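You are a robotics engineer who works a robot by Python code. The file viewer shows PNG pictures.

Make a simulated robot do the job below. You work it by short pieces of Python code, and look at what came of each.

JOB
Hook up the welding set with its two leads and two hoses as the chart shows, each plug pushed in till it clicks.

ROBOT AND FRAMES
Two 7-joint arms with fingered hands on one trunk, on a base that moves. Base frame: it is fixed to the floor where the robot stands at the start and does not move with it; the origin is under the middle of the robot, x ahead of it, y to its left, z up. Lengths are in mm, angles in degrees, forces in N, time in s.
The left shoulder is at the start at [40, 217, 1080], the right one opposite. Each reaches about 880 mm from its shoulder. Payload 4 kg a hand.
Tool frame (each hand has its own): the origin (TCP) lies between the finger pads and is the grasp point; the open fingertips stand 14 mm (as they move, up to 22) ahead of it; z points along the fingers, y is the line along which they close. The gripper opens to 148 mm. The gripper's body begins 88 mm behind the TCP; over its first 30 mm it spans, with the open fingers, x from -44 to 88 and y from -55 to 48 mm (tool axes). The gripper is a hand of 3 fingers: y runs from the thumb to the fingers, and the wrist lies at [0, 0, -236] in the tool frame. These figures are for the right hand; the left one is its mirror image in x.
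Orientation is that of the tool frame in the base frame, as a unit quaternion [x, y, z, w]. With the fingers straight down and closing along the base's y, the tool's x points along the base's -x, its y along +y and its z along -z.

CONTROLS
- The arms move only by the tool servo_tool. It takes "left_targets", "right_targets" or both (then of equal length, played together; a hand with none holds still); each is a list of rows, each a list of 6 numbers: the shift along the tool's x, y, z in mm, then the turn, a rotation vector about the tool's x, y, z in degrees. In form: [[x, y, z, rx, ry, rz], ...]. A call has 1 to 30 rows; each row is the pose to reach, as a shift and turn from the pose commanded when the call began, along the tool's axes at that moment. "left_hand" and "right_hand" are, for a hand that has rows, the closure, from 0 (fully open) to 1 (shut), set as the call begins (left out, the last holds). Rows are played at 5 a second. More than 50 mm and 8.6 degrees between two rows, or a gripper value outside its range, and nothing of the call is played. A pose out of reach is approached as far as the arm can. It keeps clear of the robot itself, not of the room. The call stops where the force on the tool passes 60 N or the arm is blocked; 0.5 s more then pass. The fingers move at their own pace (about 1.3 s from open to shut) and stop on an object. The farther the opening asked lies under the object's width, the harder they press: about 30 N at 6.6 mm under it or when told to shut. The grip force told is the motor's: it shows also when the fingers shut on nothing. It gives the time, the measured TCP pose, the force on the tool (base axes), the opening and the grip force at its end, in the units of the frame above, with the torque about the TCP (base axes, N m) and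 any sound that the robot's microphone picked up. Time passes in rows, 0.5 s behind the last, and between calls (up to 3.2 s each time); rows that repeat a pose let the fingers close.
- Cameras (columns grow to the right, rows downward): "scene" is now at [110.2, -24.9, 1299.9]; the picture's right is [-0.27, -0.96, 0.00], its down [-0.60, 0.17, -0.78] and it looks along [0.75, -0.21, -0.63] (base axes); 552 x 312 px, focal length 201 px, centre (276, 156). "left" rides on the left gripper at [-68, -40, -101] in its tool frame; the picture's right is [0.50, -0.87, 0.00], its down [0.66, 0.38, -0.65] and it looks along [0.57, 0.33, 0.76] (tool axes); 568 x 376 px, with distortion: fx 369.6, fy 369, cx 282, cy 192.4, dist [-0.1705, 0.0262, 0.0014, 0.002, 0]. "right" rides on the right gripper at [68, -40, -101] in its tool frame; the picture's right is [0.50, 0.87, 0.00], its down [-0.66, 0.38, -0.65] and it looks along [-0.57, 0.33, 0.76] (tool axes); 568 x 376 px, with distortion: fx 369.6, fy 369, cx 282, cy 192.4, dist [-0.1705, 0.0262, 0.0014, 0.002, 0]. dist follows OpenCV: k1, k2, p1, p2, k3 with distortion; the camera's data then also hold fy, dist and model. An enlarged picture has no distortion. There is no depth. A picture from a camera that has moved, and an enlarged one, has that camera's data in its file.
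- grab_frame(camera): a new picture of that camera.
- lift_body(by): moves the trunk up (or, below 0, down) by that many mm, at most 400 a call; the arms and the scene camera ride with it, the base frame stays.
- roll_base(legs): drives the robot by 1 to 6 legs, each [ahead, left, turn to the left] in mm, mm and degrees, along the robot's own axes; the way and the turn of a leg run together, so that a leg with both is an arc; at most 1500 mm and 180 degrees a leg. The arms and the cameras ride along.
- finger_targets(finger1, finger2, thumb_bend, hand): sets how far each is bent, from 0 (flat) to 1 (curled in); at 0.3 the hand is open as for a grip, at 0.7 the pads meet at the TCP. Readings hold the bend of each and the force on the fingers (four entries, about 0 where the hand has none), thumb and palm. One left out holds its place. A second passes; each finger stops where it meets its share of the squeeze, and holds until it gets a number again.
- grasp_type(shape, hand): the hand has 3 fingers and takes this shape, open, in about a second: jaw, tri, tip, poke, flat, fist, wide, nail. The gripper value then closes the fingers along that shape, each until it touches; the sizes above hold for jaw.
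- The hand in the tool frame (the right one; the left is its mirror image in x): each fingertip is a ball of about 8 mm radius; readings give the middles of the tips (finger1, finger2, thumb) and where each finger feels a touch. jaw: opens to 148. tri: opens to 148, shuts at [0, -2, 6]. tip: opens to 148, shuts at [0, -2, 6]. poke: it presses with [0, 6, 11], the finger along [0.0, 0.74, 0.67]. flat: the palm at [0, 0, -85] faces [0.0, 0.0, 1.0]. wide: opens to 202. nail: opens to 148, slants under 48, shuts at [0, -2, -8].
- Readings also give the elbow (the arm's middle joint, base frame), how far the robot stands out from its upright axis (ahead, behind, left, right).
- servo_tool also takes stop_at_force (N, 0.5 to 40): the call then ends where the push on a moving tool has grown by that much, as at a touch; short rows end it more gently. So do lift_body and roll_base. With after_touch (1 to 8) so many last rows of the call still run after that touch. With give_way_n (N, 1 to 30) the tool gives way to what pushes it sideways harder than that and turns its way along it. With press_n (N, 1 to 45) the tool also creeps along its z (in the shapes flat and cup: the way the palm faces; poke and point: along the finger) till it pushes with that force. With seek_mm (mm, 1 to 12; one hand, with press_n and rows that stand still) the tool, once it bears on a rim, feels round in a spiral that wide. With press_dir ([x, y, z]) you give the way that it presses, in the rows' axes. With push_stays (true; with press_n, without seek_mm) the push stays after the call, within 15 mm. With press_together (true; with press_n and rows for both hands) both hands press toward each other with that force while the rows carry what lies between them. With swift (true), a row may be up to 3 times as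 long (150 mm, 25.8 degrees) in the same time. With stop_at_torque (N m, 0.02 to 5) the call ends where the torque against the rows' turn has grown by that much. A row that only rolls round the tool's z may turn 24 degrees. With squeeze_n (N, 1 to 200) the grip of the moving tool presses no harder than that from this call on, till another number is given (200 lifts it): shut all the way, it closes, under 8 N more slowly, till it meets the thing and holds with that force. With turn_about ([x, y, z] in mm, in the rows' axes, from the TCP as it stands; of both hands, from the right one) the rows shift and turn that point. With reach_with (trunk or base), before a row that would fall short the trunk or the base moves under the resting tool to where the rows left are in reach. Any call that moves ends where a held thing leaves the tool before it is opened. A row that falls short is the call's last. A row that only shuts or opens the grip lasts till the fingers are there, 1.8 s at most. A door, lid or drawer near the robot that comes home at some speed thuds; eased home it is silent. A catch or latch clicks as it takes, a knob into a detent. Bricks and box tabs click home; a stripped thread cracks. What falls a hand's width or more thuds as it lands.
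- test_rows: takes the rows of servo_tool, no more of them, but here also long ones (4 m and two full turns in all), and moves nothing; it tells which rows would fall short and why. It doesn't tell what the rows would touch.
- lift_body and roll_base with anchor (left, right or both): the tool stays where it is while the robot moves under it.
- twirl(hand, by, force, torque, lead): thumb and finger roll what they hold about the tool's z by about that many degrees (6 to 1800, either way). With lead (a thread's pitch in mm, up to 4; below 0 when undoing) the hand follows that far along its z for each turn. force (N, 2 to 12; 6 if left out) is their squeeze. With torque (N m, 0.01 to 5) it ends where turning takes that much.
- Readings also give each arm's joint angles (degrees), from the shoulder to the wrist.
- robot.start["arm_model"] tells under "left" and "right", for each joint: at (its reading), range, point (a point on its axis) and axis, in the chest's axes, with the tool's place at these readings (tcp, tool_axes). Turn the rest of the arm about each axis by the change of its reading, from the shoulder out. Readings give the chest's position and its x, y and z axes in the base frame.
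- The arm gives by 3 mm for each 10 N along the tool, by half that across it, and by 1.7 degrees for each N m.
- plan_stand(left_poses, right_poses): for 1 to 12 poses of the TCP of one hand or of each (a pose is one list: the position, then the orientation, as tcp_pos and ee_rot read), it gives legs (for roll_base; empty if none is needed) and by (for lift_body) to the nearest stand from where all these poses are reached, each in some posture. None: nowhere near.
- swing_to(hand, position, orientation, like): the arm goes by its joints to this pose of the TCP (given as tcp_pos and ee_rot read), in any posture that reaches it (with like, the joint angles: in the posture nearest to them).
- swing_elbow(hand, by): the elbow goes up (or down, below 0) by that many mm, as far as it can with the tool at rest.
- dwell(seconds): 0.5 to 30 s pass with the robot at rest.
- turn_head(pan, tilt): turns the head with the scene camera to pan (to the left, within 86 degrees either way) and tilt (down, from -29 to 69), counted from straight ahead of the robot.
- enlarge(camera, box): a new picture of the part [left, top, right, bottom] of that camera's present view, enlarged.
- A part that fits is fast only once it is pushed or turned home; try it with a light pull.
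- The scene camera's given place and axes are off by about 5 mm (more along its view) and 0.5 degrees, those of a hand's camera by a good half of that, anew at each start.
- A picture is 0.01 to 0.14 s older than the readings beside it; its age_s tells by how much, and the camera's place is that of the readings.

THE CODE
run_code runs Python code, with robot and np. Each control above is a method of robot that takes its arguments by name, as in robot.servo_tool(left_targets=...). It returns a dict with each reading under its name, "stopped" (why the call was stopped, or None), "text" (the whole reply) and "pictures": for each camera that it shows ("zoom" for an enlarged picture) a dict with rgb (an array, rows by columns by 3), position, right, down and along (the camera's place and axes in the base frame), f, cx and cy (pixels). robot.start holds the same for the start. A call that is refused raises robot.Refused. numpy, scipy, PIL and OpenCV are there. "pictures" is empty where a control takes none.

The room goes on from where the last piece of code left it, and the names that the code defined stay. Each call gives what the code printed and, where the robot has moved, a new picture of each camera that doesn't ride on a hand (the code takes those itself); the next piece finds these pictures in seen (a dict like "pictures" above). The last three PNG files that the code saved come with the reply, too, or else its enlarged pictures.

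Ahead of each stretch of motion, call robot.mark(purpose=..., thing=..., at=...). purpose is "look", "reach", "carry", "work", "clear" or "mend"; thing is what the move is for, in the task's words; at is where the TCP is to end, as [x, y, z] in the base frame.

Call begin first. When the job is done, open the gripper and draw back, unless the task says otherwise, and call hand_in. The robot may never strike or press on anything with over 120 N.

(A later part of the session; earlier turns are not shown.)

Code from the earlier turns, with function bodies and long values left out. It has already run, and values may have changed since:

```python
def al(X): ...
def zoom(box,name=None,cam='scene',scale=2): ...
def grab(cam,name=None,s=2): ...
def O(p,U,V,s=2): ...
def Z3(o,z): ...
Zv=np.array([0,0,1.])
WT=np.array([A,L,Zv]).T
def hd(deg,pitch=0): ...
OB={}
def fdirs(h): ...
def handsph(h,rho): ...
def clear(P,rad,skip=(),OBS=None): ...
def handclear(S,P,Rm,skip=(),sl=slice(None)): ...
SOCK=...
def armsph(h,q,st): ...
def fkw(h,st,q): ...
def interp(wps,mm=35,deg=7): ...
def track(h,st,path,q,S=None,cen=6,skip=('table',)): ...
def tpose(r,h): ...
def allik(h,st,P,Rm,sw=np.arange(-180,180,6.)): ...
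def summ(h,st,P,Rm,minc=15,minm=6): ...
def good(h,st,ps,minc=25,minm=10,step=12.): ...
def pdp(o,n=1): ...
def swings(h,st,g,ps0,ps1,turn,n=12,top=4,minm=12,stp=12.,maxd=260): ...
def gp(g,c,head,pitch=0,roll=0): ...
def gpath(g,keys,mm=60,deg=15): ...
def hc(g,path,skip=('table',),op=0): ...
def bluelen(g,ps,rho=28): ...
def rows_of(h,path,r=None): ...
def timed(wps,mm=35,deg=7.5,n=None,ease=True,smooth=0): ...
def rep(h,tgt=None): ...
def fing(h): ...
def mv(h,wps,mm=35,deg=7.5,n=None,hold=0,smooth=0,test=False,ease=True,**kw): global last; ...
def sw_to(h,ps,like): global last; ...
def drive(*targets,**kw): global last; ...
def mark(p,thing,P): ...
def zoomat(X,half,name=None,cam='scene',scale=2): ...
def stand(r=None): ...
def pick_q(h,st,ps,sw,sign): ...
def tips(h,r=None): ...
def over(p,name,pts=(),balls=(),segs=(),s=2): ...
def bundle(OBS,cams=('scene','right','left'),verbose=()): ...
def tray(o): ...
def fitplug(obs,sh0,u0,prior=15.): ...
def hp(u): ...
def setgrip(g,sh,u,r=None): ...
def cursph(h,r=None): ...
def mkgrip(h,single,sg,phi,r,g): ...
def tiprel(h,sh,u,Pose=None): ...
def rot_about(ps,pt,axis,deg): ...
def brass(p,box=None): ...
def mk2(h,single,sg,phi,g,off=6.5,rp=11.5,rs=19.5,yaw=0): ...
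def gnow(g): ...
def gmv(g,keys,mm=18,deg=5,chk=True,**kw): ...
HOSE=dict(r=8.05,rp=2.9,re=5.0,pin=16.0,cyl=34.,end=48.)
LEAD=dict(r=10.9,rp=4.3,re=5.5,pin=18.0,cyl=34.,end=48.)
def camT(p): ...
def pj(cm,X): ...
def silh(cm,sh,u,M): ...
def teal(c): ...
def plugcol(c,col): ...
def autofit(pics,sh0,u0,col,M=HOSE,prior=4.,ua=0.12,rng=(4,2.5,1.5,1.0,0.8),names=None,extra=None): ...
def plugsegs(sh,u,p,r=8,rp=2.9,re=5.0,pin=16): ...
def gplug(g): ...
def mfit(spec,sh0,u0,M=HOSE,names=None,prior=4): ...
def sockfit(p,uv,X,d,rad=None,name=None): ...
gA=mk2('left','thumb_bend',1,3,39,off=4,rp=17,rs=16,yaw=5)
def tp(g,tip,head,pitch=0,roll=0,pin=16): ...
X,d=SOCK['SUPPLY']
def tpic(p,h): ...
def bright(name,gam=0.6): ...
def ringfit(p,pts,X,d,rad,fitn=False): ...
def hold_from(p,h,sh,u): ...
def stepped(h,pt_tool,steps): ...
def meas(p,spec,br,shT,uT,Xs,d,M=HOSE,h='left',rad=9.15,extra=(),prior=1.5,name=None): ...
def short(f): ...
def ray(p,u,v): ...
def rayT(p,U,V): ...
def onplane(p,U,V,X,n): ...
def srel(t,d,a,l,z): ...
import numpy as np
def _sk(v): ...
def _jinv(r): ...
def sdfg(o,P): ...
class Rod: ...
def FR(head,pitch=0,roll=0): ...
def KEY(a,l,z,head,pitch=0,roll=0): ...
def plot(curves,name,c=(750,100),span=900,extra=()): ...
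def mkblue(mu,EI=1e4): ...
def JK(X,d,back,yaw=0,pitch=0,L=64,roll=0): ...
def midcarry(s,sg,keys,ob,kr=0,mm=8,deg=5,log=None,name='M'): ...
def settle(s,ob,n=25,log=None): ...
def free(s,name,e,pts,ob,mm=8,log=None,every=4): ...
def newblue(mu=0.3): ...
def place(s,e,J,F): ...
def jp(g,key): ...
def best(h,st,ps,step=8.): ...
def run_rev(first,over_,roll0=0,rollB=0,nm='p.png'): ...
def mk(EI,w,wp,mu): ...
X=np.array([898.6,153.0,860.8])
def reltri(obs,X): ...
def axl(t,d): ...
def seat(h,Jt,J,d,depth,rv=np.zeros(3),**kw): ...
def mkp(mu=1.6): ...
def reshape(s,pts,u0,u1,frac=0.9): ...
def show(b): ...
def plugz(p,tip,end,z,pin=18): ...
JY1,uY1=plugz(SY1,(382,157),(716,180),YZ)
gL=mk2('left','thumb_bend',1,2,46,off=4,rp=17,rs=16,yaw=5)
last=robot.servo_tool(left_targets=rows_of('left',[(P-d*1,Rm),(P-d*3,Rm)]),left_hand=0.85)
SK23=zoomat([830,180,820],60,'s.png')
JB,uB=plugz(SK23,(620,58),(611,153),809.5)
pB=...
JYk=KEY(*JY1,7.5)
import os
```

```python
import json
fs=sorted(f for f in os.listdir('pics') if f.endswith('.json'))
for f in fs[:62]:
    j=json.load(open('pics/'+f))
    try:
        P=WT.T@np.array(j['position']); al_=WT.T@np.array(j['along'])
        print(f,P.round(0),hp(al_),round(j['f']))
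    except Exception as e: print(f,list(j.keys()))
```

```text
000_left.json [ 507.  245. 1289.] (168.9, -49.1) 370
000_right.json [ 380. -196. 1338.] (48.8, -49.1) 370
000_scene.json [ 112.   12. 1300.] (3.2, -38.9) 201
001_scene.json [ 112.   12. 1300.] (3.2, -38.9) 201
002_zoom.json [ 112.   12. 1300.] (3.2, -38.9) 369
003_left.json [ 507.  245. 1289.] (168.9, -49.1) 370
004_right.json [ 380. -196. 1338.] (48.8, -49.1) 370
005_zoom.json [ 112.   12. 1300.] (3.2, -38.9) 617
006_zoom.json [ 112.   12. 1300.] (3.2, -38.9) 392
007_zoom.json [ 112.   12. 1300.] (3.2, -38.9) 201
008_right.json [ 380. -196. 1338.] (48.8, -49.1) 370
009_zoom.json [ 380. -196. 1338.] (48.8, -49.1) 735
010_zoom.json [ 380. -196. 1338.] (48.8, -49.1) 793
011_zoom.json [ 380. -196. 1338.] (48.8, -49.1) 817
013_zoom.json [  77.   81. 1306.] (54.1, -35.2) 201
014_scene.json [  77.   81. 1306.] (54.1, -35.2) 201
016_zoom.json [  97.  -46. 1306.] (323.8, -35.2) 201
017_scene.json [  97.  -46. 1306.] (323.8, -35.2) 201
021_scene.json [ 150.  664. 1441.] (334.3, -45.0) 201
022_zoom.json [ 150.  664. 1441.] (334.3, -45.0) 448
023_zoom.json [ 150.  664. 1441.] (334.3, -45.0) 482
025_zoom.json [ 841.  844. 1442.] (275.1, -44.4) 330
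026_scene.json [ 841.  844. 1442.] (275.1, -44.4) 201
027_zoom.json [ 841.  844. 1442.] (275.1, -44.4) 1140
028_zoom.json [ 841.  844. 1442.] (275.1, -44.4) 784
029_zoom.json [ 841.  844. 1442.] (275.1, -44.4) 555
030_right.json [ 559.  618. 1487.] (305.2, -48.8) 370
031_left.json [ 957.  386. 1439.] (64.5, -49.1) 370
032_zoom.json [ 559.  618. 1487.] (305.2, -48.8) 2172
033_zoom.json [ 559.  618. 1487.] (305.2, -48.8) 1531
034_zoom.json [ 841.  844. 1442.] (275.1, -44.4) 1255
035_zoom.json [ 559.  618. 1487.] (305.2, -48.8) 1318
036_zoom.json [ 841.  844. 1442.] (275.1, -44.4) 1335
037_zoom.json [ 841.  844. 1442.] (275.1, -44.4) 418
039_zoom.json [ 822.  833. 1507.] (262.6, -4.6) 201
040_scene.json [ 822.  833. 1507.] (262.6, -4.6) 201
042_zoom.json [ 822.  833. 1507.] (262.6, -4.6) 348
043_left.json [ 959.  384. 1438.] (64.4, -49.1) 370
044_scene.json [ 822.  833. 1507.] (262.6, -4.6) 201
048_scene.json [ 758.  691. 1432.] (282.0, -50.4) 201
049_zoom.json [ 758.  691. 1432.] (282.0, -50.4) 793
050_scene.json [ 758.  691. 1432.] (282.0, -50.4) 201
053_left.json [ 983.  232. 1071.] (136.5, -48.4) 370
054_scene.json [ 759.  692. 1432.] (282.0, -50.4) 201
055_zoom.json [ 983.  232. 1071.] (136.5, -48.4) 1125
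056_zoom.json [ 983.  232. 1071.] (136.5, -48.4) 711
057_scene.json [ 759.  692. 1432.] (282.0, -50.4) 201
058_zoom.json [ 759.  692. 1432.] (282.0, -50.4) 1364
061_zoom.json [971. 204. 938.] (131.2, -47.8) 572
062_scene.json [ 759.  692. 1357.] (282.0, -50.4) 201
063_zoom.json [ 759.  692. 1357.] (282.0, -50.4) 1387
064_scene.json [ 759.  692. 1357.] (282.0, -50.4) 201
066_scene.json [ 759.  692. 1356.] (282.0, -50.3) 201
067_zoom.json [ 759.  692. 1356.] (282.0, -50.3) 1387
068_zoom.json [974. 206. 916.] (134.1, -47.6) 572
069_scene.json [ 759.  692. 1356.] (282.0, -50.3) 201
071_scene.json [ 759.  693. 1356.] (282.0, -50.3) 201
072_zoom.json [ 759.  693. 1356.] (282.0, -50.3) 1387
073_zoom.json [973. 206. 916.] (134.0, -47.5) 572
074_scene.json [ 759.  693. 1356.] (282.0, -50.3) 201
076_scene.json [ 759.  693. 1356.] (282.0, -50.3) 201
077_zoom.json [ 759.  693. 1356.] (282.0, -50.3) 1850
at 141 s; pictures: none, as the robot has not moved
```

```python
from PIL import Image, ImageDraw
Image.open('pics/001_scene.png').resize((1104,624),Image.LANCZOS).save('a1.png')
Image.open('pics/029_zoom.png').resize((1104,624),Image.LANCZOS).save('a2.png')
Image.open('pics/008_right.png').resize((1136,752),Image.LANCZOS).save('p.png')
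```

```text
at 141 s; pictures: a1.png, a2.png, p.png
```

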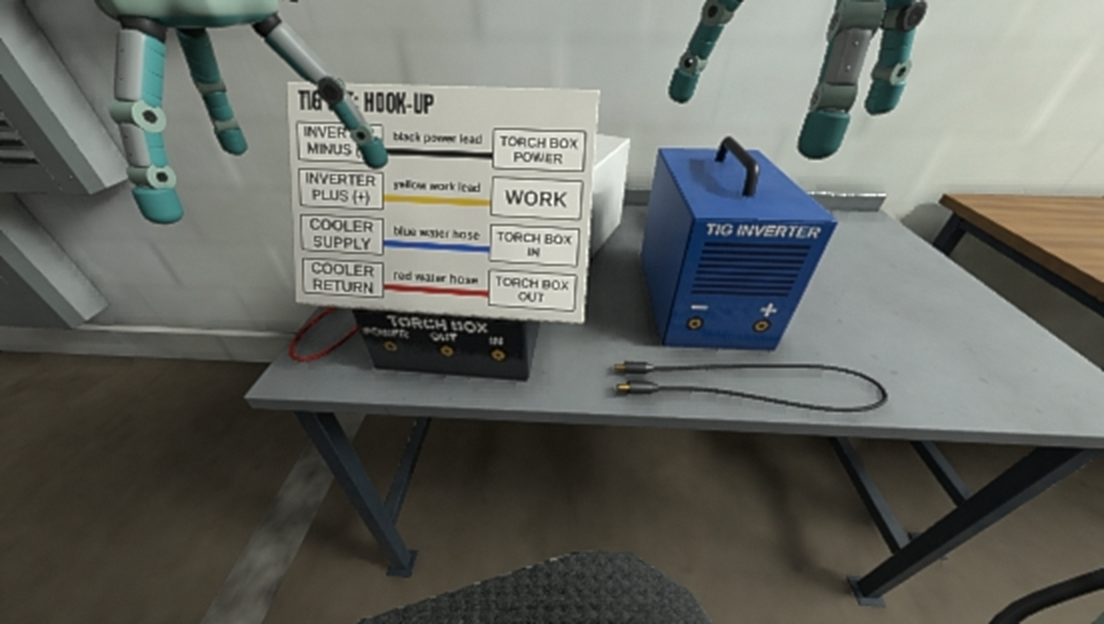

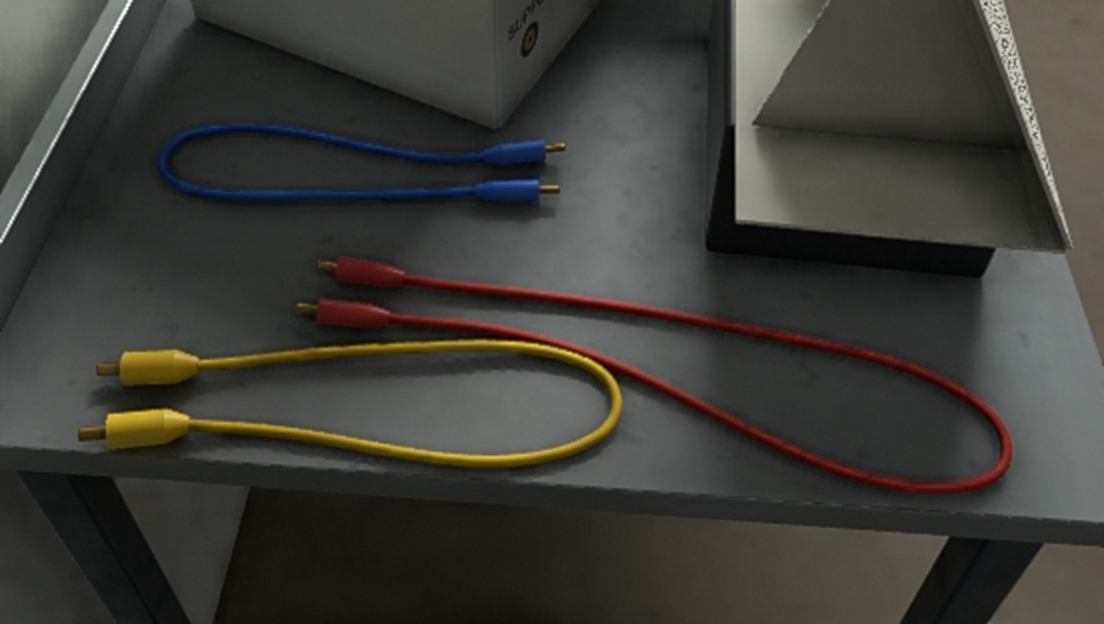

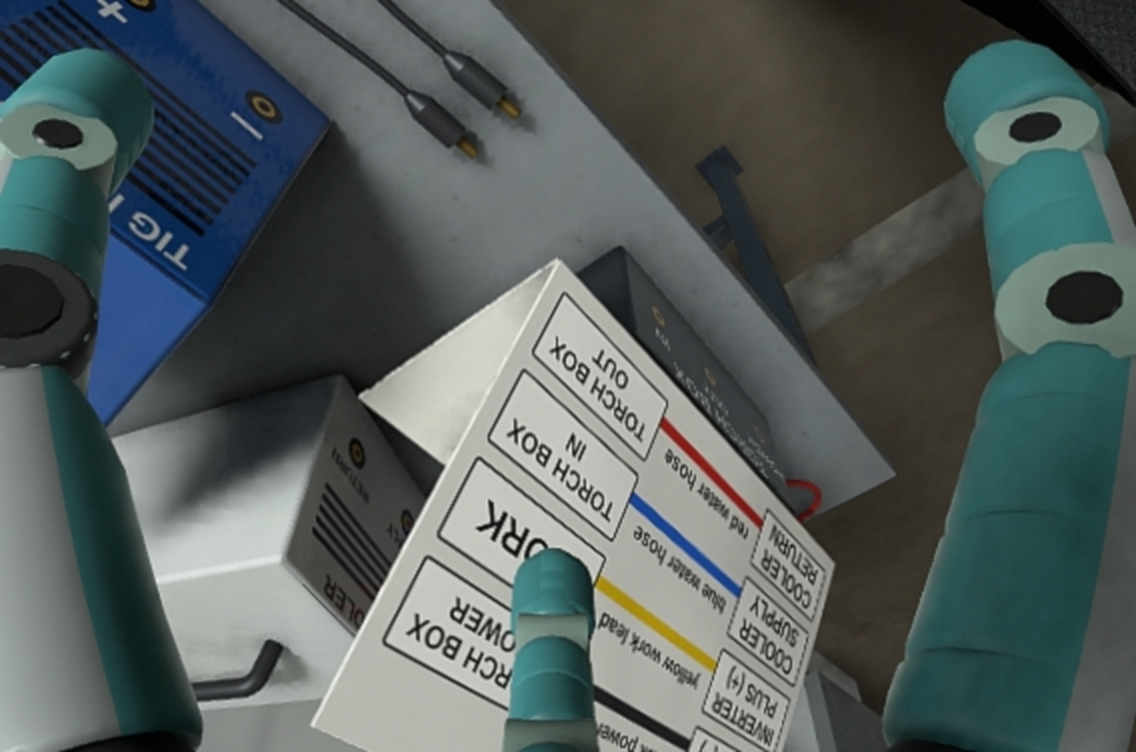

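```python
Image.open('pics/027_zoom.png').resize((1104,624),Image.LANCZOS).save('a1.png')
Image.open('pics/036_zoom.png').resize((1104,624),Image.LANCZOS).save('a2.png')
Image.open('pics/017_scene.png').resize((1104,624),Image.LANCZOS).save('p.png')
```

```text
at 141 s; pictures: a1.png, a2.png, p.png
```

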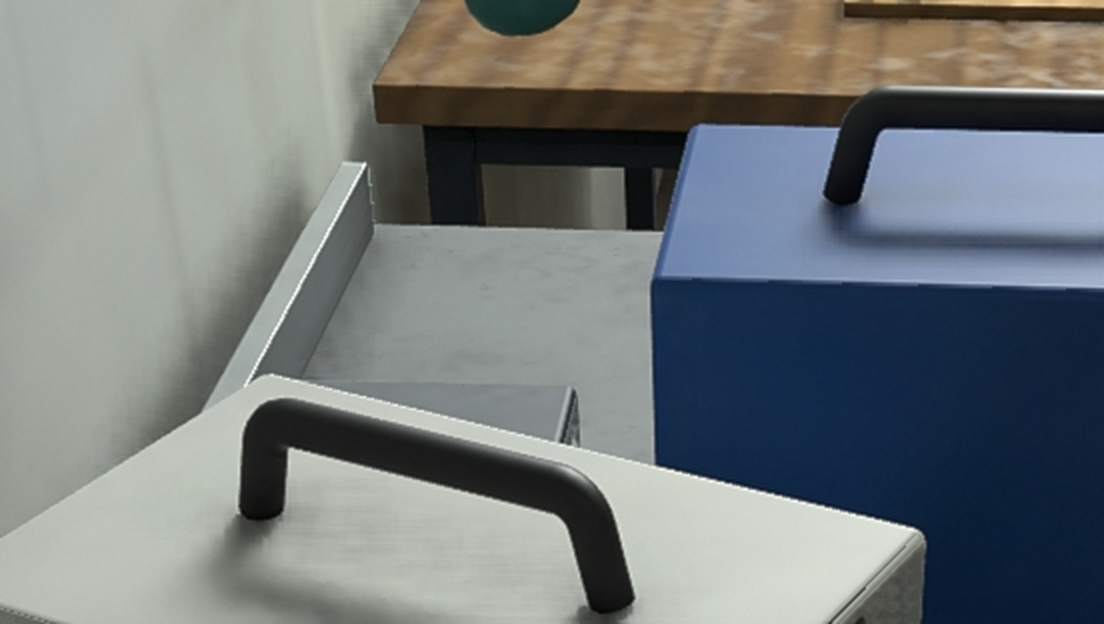

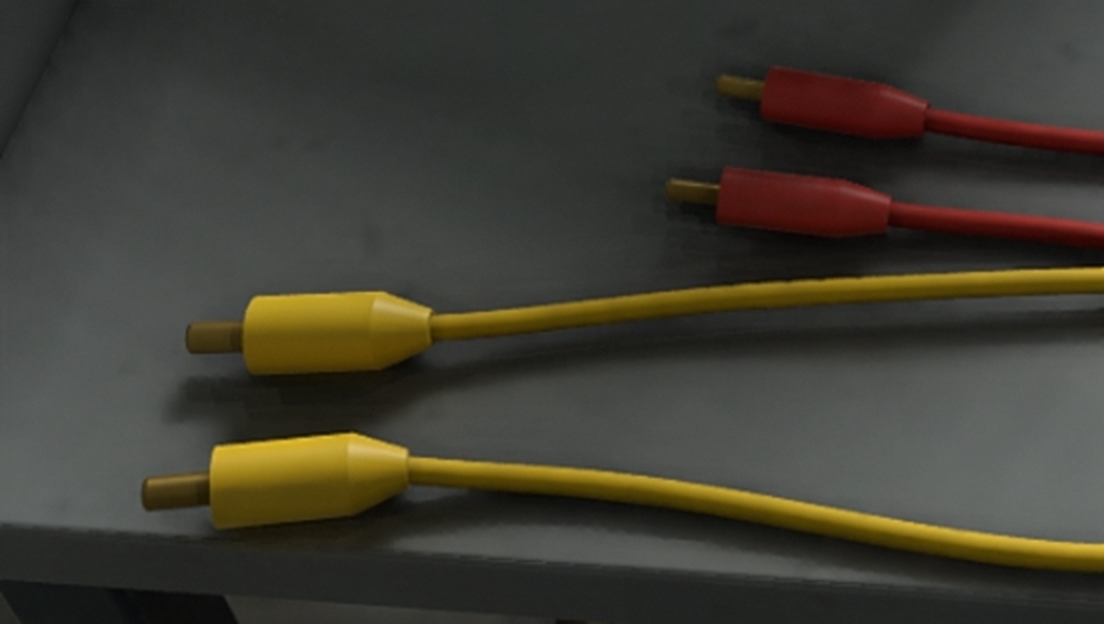

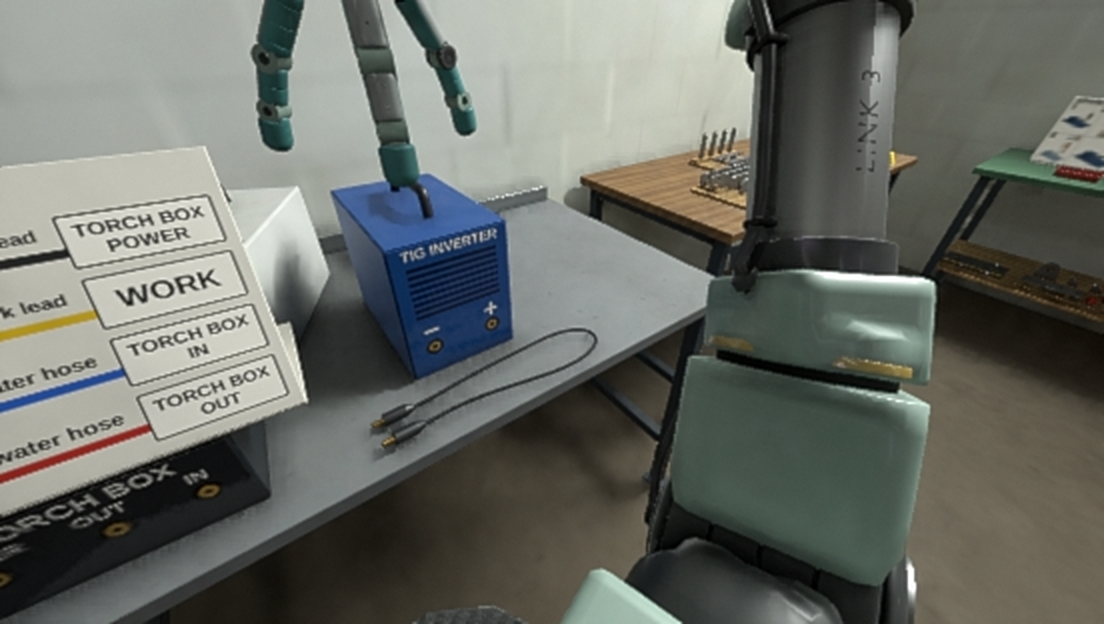

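```python
print(gL.__dict__); print(gA.__dict__)
print(JY1, stand())
ps=jp(gL,KEY(*JY1,7.5)); print(ps[0],ps[1].round(3))
u1=hd(7.5); sh1=np.array(JY1)+u1*48
for c in (0.70,0.74,0.78):
    rho=82-74*c; S=handsph('left',{k:rho for k in fdirs('left')}); W=ps[0]+S[:,:3]@ps[1].T
    l1=np.cross(Zv,u1)
    print(c,[np.round([(w-sh1)@u1,(w-sh1)@l1,w[2]],1) for w in W[[0,7,14]]])
q=np.array(last['left_joint angles']); st=stand()
hov=(ps[0]+Zv*30,ps[1])
path=interp([tpose(last,'left'),(hov[0]+Zv*50,hov[1]),hov,ps],30,6)
o=track('left',st,path,q,S=cursph('left')); print({k:v for k,v in o.items() if k!='q'}); print(o['q'][[0,-1]].round(0), al(np.array(last['left_elbow'])))
summ('left',st,*ps)
print(robot.test_rows(left_targets=rows_of('left',[hov,ps]))['text'])
```

```text
{'h': 'left', 'single': 'thumb_bend', 'sg': 1, 'phi': 2, 'r': 8, 'g': 46, 'rp': 17, 'u': array([ 1. , -0.1,  0. ]), 'c': array([ 0., -4.,  8.]), 'left': array([ 0., -1.,  0.]), 'rs': 16, 'sh': array([45.8, -8. ,  9.6])}
{'h': 'left', 'single': 'thumb_bend', 'sg': 1, 'phi': 3, 'r': 8, 'g': 39, 'rp': 17, 'u': array([1. , 0. , 0.1]), 'c': array([ 0., -4.,  8.]), 'left': array([ 0., -1.,  0.]), 'rs': 16, 'sh': array([52. , -3.2,  9.3])}
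[1094.   449.1  813. ] (np.float64(623.725664308896), np.float64(780.3849173877605), np.float64(-75.8939390027835), np.float64(1153.7))
[1095.9  445.4  821. ] [[ 1.  0.  0.]
 [ 0. -1.  0.]
 [ 0.  0. -1.]]
0.7 [array([-73.8, -16.7, 814.1]), array([-21.7, -21.3, 815.9]), array([-43.8,  26.1, 815. ])]
0.74 [array([-71.1, -15.5, 814.2]), array([-24.1, -19.6, 815.8]), array([-44. ,  23.2, 815. ])]
0.78 [array([-68.4, -14.2, 814.3]), array([-26.5, -17.9, 815.7]), array([-44.3,  20.2, 815. ])]
{'err': 0.0, 'arm': (49.5, 'wall', 6, 7), 'hand': (98.9, 'splash', 11, 10), 'marg': 33}
[[  96.   41.  -94.  107.  128. -109.   83.]
 [  78.   64.  -92.  107.  108.  -96.   61.]] [1083.8  560.6 1196.7]
    j6- sw [-138, -126, 54, 66, 78, 90, 102, 114, 144] 144 best 72 [  45.   58.  -46.  107.  112. -125.   70.] 37 (73.6, 'wall', 6)
    j6+ sw [-138, -132, -126, -120, 72, 120, 144] 144 best -132 [107. -12. 134. 107.  69.  52.  69.] 11 (113.0, 'board', 6)
every row is in reach
left fingertips at the last pose, as now bent (base frame): [[1163.0, 61.0, 814.0], [1196.0, 52.0, 815.0], [1187.0, 85.0, 814.0]]
at 141 s; pictures: scene
```

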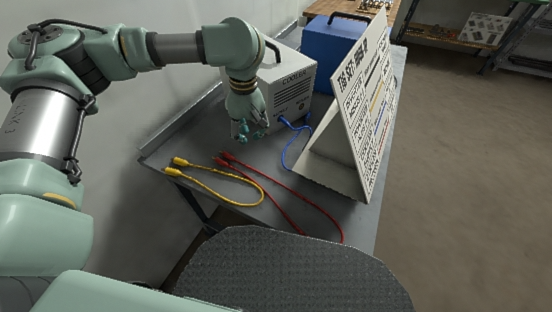

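```python
l1=np.cross(Zv,u1)
JY1g=np.array(JY1)-l1*3.5
psY=jp(gL,KEY(*JY1g,7.5)); hov=(psY[0]+Zv*32,psY[1])
for sw in (72,78,84,90,96):
    c=[x for x in allik('left',st,*hov,sw=np.array([sw*1.])) if x[1][5]<0]
    c=min(c,key=lambda x:np.abs(x[1]-q).max()); q1=c[1]
    mn=(1e9,);mh=(1e9,);zs=[]
    for t in np.linspace(0,1,15):
        qq=q+(q1-q)*t; S,W=armsph('left',qq,st); mn=min(mn,clear(S[:,:3],S[:,3])); P,Rm=fkw('left',st,qq); mh=min(mh,handclear(cursph('left'),P,Rm)); zs.append(P)
    print(sw,q1.round(0),round(c[2]),mn,mh,W[3].round(0)); 
    if sw==84: print(np.array(zs).round(0)[::2])
```

```text
72 [  51.   59.  -48.  108.  118. -129.   74.] 35 (68.4, 'wall', 6) (34.0, 'table', 0) [1180.  701. 1040.]
78 [  58.   62.  -59.  108.  116. -121.   70.] 36 (61.2, 'wall', 6) (34.0, 'table', 0) [1187.  702. 1064.]
84 [  66.   64.  -70.  108.  115. -113.   67.] 36 (55.9, 'wall', 6) (34.0, 'table', 0) [1192.  701. 1088.]
[[ 913.  355.  966.]
 [ 933.  359.  948.]
 [ 955.  366.  930.]
 [ 979.  375.  912.]
 [1006.  387.  895.]
 [1035.  402.  879.]
 [1065.  420.  865.]
 [1096.  442.  853.]]
90 [  75.   65.  -83.  108.  114. -105.   65.] 36 (52.7, 'wall', 6) (33.9, 'table', 0) [1195.  698. 1112.]
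96 [ 85.  65. -96. 108. 113. -98.  62.] 36 (51.7, 'wall', 6) (33.9, 'table', 0) [1196.  695. 1136.]
at 141 s; pictures: none, as the robot has not moved
```

```python
mark('reach','yellow work lead plug',psY[0])
hov=(psY[0]+Zv*28,psY[1])
mv('left',[(hov[0]+np.array([-25,-12,35.]),hov[1]),hov],mm=30,deg=6,smooth=8,left_hand=0.74,hold=1)
fing('left')
LY=zoom([200,130,440,289],'z1.png','left')
SY3=zoomat(np.array(JY1)+np.array([15,10,10]),30,'z2.png')
over(LY,'z1.png',segs=plugsegs(sh1,u1,LY,10.9,4.3,5.5,18))
```

```text
left stop None t 143.2 P [1098.1  442.4  847.7] F [-0.3  0.1  0.6] T [0. 0. 0.] q [  83.   65.  -91.  108.  113. -102.   63.] sw 93 elbow [1173.  714. 1130.] err [ 1.8  0.5 -1.3] 0.10
  >> left joints allow a turn about the tool's z of: [240.0, -120.0]
left tips [[-22.6, 14.1, 5.8], [23.9, 14.3, 6.1], [-0.2, -27.3, 5.0]] bend [0.6, 0.6, 0.6] ff [0.0, 0.1, 0.0, 0.0, 0.0, 0.0] w 38.6 gf 0.0
at 143 s; pictures: scene, z2.png, z1.png
```

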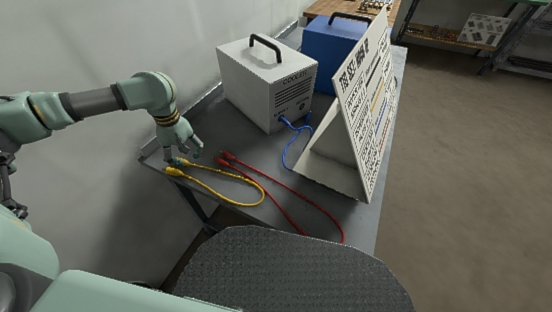

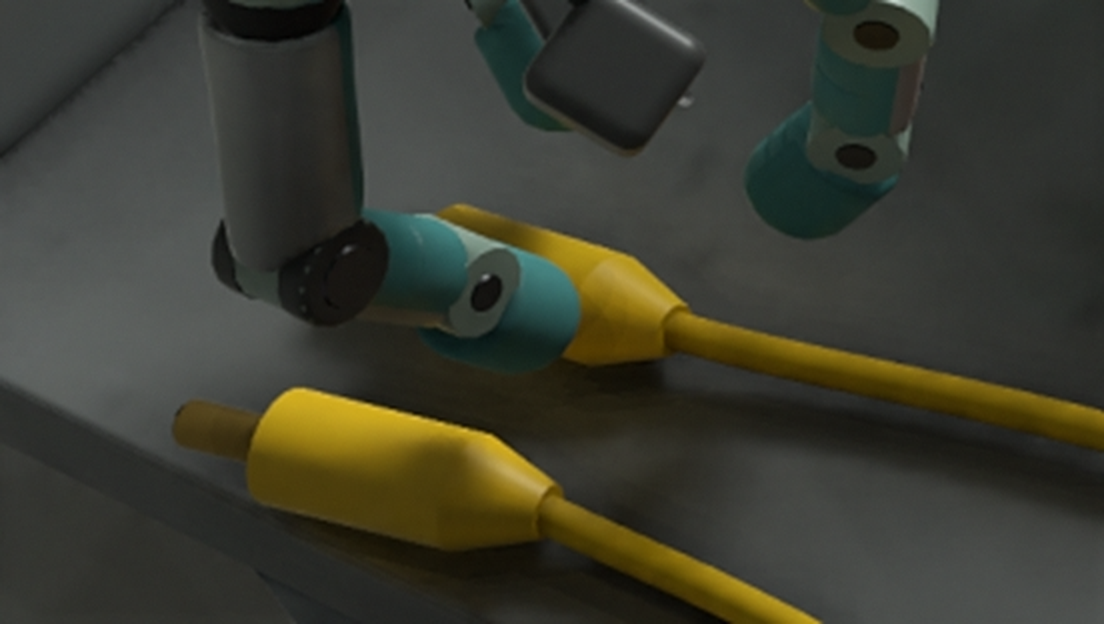

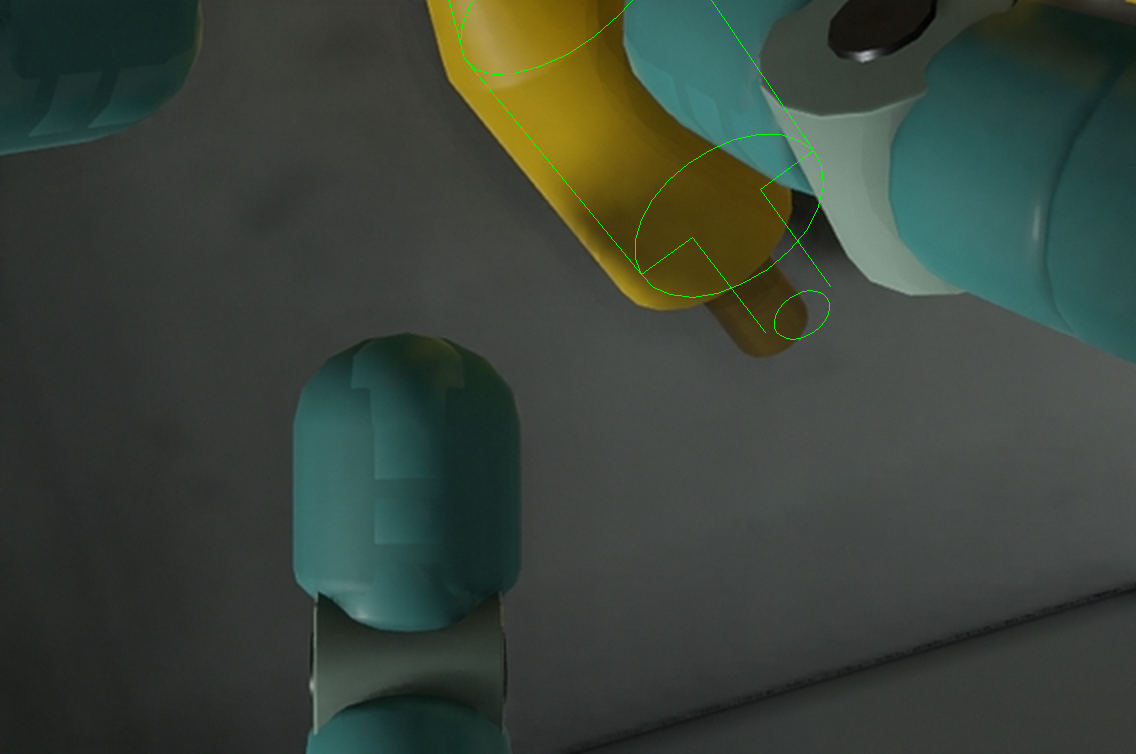

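```python
LY=zoom([230,60,470,219],'z1.png','left')
over(LY,'z1.png',segs=plugsegs(sh1,u1,LY,10.9,4.3,5.5,18))
LF=grab('left','l.png')
```

```text
at 143 s; pictures: z1.png, l.png
```

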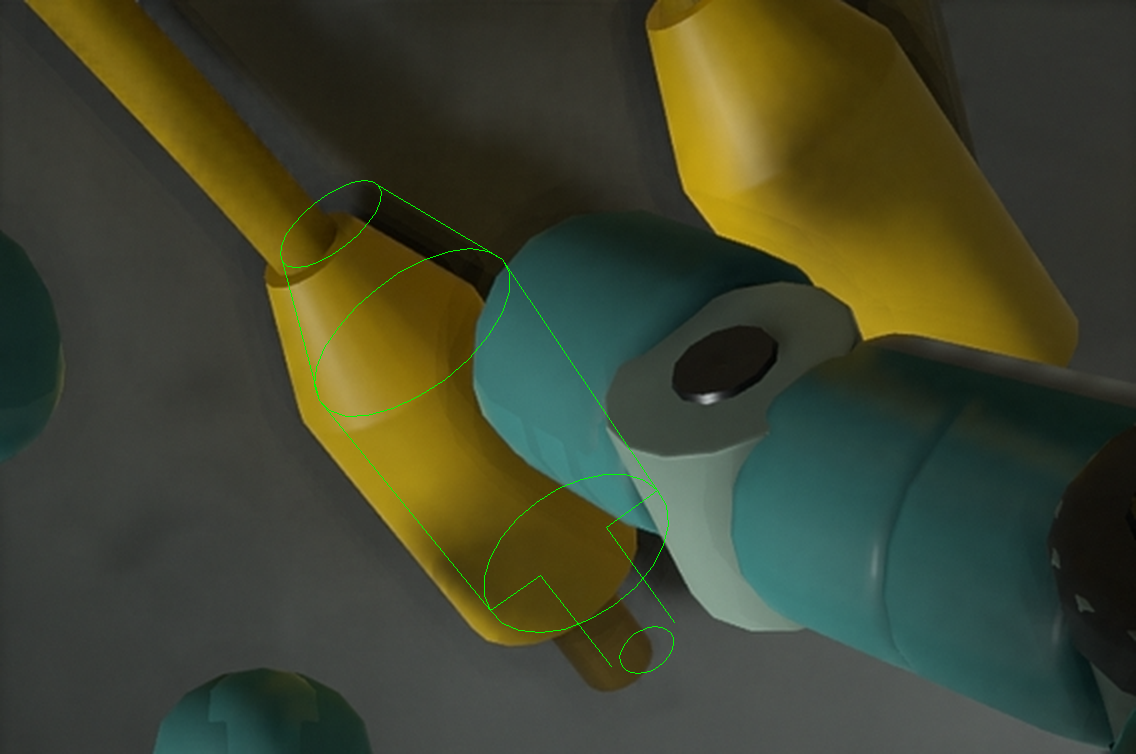

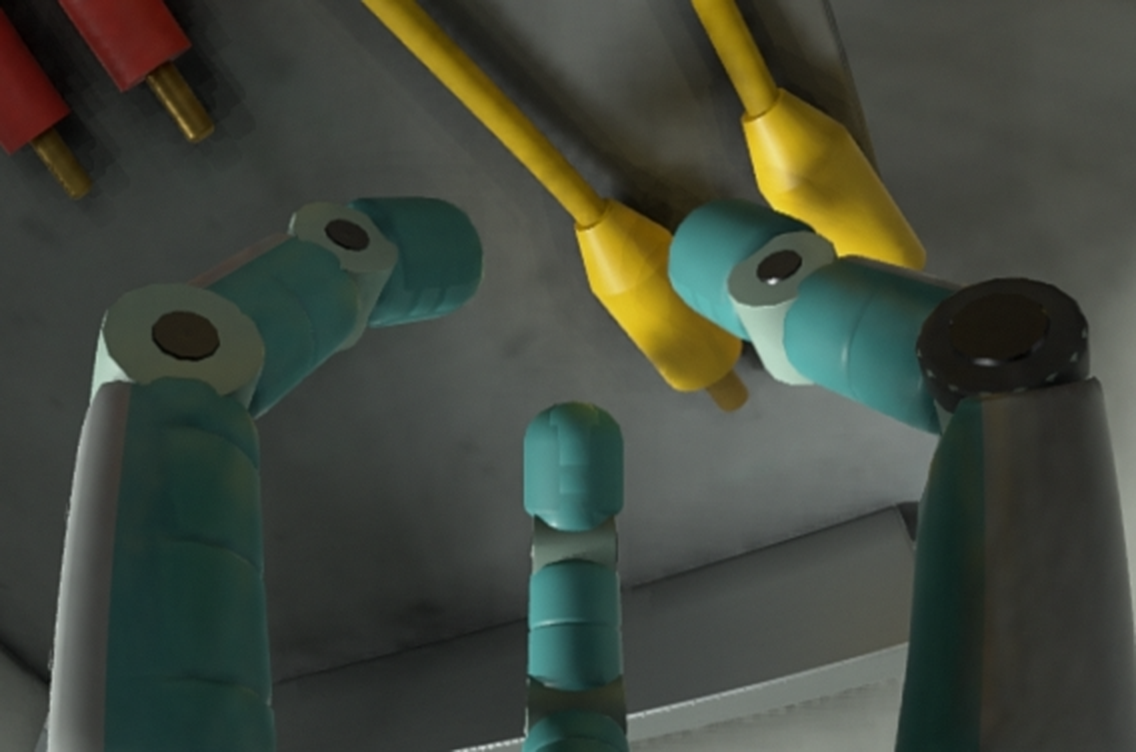

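```python
r_=mfit([(LY,dict(rear=[(267,283),(285,287),(320,268),(341,240),(347,215)],ring=[(303,421),(340,430),(380,425),(470,285)],sh=[(490,640),(520,645),(560,635),(600,610),(630,575),(637,545)],side=[(350,480),(400,540),(460,610)],pin=[(560,641),(585,677),(622,603),(648,642)],tiprim=[(607,691),(640,677)]))],sh1,u1,M=LEAD,names=['z1.png'])
print(r_)
print(plugz(LY,(618,655),(304,250),813))
P_,R_=tpic(LY,'left'); print(P_)
```

```text
fit res [0.5, 0.1, 0.1, 0.6, 0.5, 0.1, 0.2, 0.5, 0.3, 0.2, 0.0, 0.1, 0.2, 0.3, 0.2, 0.0, 0.1, 0.3, 0.3, 0.0, 0.1, 0.4, 0.0, 0.2] sd [0.9 0.2 0.9 0.  0. ]
sh [1145.8  451.7  809.4] (7.9, 2.3) moved [ 4.2 -3.7 -3.6]
(array([1145.8,  451.7,  809.4]), array([1. , 0.1, 0. ]))
tip [1158.6  454.6  813. ] junction [1095.3  445.8  813. ] len 63.9 (7.9, 0.0)
(array([1095.3,  445.8,  813. ]), array([1. , 0.1, 0. ]))
[1097.6  439.7  848.8]
at 143 s; pictures: z1.png
```

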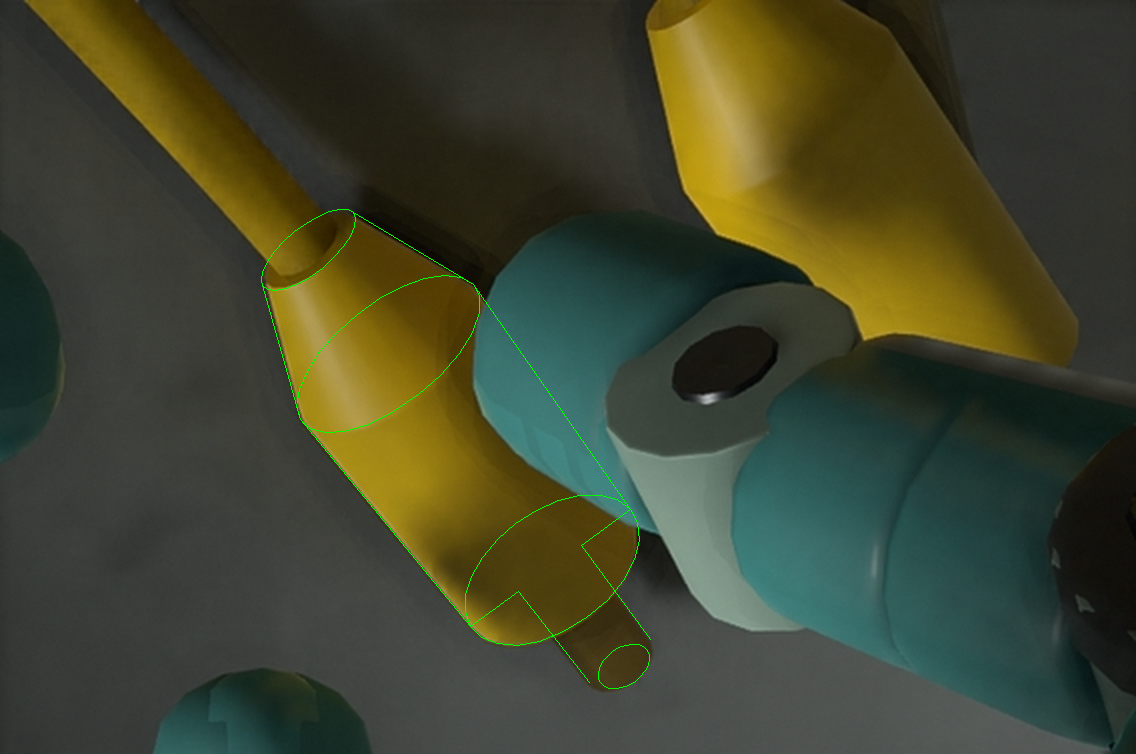

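```python
J=np.array([1096.5,445.5,813.]); u1=hd(7.9); l1=np.cross(Zv,u1)
psY=jp(gL,KEY(*(J-l1*3.5),7.9)); dP=psY[0]-P_; print(dP)
P0,R0=tpose(last,'left')
mv('left',[(P0+np.array([dP[0],dP[1],-12]),psY[1]),(P0+np.array([dP[0],dP[1],-37]),psY[1])],mm=6,ease=False,stop_at_force=3)
fing('left'); print(tips('left'))
L1=zoom([230,110,470,269],'z1.png','left')
```

```text
[  1.3  -1.4 -27.9]
left stop stopped in row 7 (left hand): the force on the tool changed by as much as was asked; the commanded pose now lies on the row's line, as far along as the tool got t 145.4 P [1101.4  440.7  816.1] F [-0.5 -0.5  2.3] T [-0.   0.1  0. ] q [ 79.  65. -91. 106. 109. -97.  61.] sw 95 elbow [1167.  714. 1119.] err [ 2.1 -0.4  5.4] 0.19
  >> left_touch: [[-24.7, 8.9, 14.7], -, -]
  >> left joints allow a turn about the tool's z of: [230.0, -120.0]
  >> stopped in row 7 (left hand): the force on the tool changed by as much as was asked; the commanded pose now lies on the row's line, as far along as the tool got
left tips [[-23.7, 12.6, 6.4], [23.9, 14.3, 6.1], [-0.2, -27.3, 5.0]] bend [0.6, 0.6, 0.59] ff [1.8, 0.0, 0.1, 0.0, 0.1, 0.1] w 39.3 gf 0.0
[array([1078.6,  426.9,  809. ]), array([1126.2,  427.5,  810.8]), array([1100.1,  467.9,  811.1])]
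at 145 s; pictures: scene, z1.png
```

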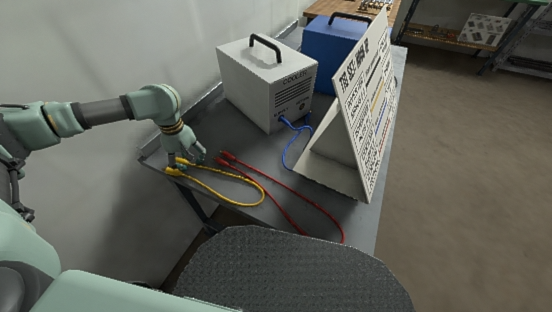

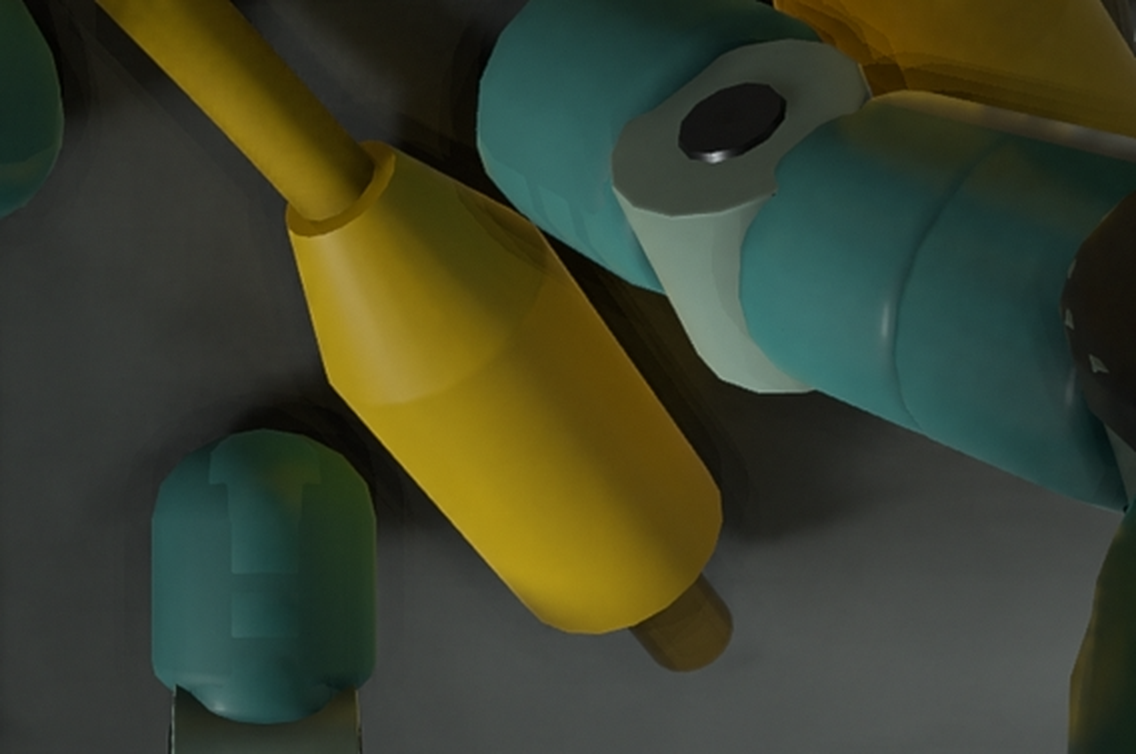

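```python
last=robot.servo_tool(left_targets=[[0,0,-1.5,0,0,0]]*8,left_hand=1.0,squeeze_n=30)
rep('left'); fing('left')
L1=zoom([230,110,470,269],'z1.png','left')
SY3=zoomat(np.array(JY1)+np.array([15,10,10]),30,'z2.png')
```

```text
left stop None t 148.6 P [1099.5  441.1  817.5] F [ 0.  -0.1  0.5] T [ 0.  -0.1  0. ] q [ 79.  64. -91. 106. 109. -98.  62.] sw 95 elbow [1172.  710. 1116.] 
  >> left_mean force: [-0.16, 0.04, 0.26]
  >> left_touch: [-, -, [6.8, -10.9, 5.7]]
  >> right_mean force: [-0.02, 0.0, -0.06]
  >> left joints allow a turn about the tool's z of: [230.0, -120.0]
left tips [[-2.0, 1.1, 5.9], [7.5, 4.4, 1.7], [0.6, -16.1, 5.2]] bend [0.72, 0.71, 0.65] ff [0.1, 0.0, 0.1, 0.0, 0.7, 0.1] w 12.2 gf 18.9
at 149 s; pictures: scene, z1.png, z2.png
```

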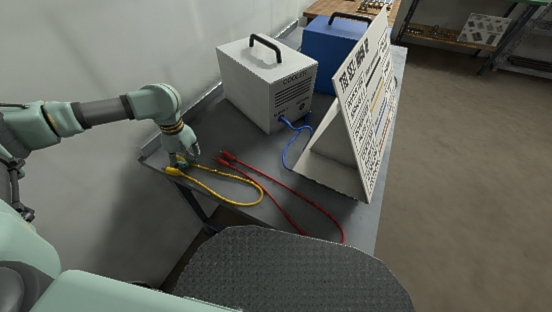

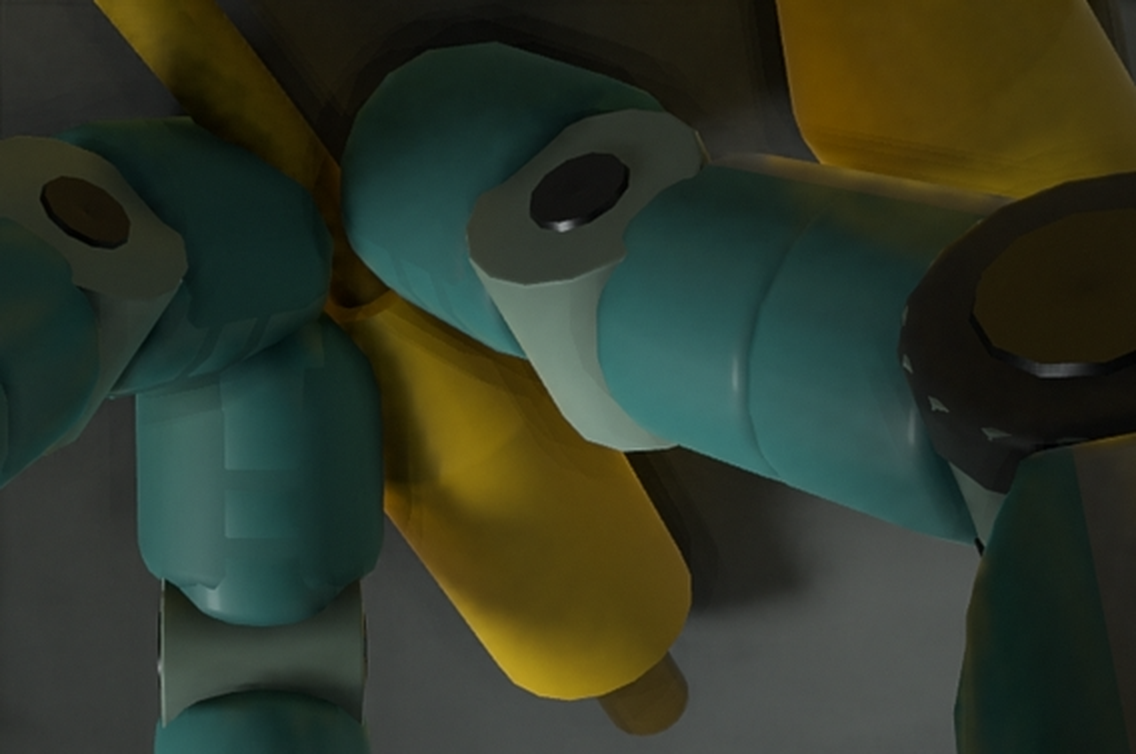

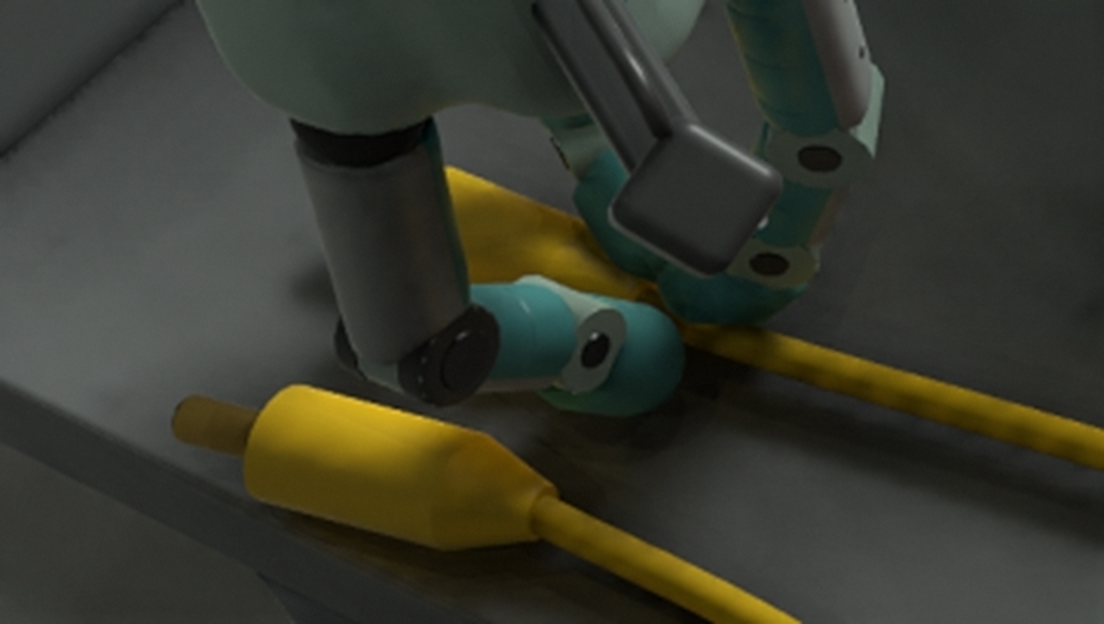

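```python
print(len(open('printed.txt').read()))
r_=mfit([(L1,dict(rear=[(335,312),(355,318),(385,297)],sh=[(515,687),(560,699),(610,690),(660,660),(688,615),(690,580)],side=[(400,530),(440,590),(490,657),(630,457),(660,520)],pin=[(600,702),(620,724),(672,657),(686,684)],tiprim=[(640,735),(680,715)]))],J+u1*52,u1,M=LEAD,names=['z1.png'])
P_,R_=tpic(L1,'left'); print(P_, R_.T@(r_[0]-P_), R_.T@r_[1], R_.T@(r_[0]-48*r_[1]-P_))
print(tips('left'))
print(gA.sh,gA.u)
```

```text
0
fit res [0.3, 0.4, 0.2, 0.1, 0.1, 0.1, 0.2, 0.0, 0.3, 0.3, 0.0, 0.1, 0.0, 0.5, 0.0, 0.4, 0.1, 0.1, 0.0, 0.1] sd [1.3 0.2 0.9 0.  0. ]
sh [1154.7  447.4  811. ] (2.9, 2.0) moved [ 6.7 -5.3 -2. ]
[1099.2  439.4  818.3] [55.6 -5.1  9.4] [1. 0. 0.] [ 7.6 -5.3  9.3]
[array([1097.8,  439.9,  811.5]), array([1107.3,  437. ,  816.1]), array([1099.5,  457.2,  812.3])]
[52.  -3.2  9.3] [1.  0.  0.1]
at 149 s; pictures: z1.png
```

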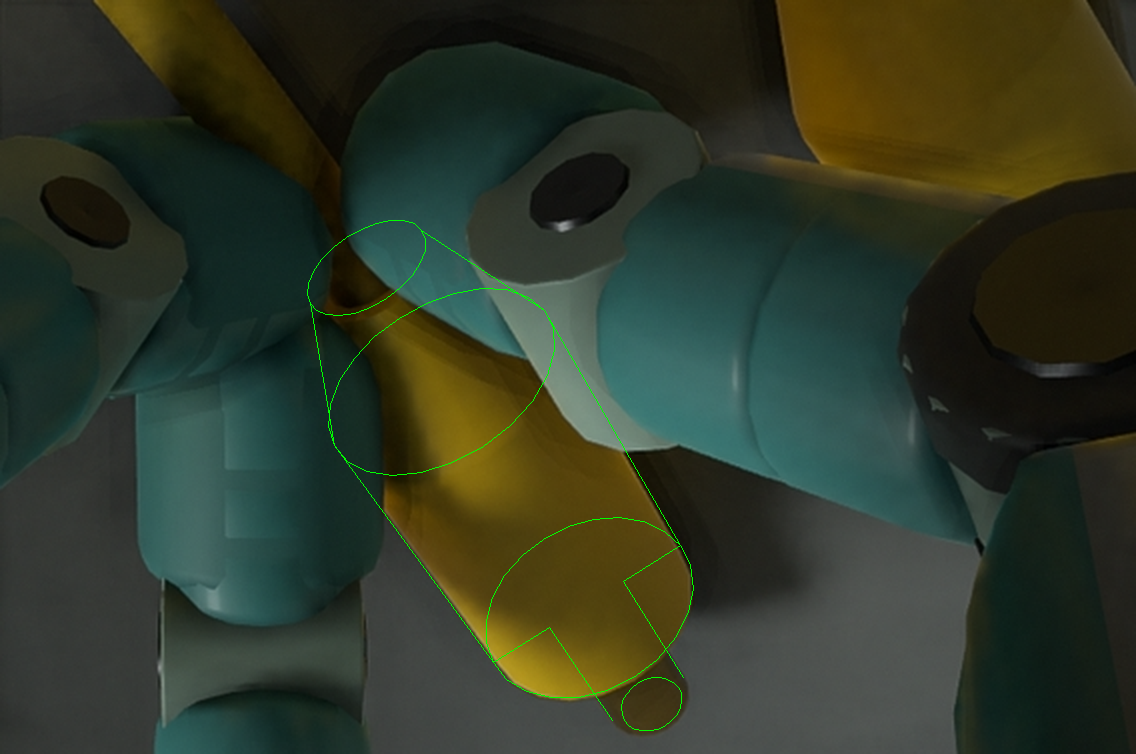

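```python
mark('carry','yellow work lead plug',tpose(last,'left')[0]+Zv*12)
last=robot.servo_tool(left_targets=[[0,0,-4,0,0,0],[0,0,-9,0,0,0],[0,0,-12,0,0,0],[0,0,-12,0,0,0]])
rep('left'); fing('left')
L1=zoom([230,110,470,269],'z1.png','left')
SY3=zoomat(np.array(JY1)+np.array([15,10,10]),30,'z2.png')
```

```text
left stop None t 150.0 P [1097.7  441.4  829.2] F [-0.5 -0.8 -0.1] T [ 0. -0.  0.] q [ 81.  65. -91. 107. 110. -99.  62.] sw 94 elbow [1172.  716. 1122.] 
  >> left_touch: [-, -, [6.0, -10.7, 6.7]]
  >> left joints allow a turn about the tool's z of: [230.0, -120.0]
left tips [[-2.0, 1.1, 5.9], [6.2, 3.8, 1.4], [-0.5, -15.2, 4.9]] bend [0.72, 0.72, 0.65] ff [0.1, 0.0, 0.0, 0.0, 0.5, 0.1] w 10.9 gf 27.5
at 150 s; pictures: scene, z1.png, z2.png
```

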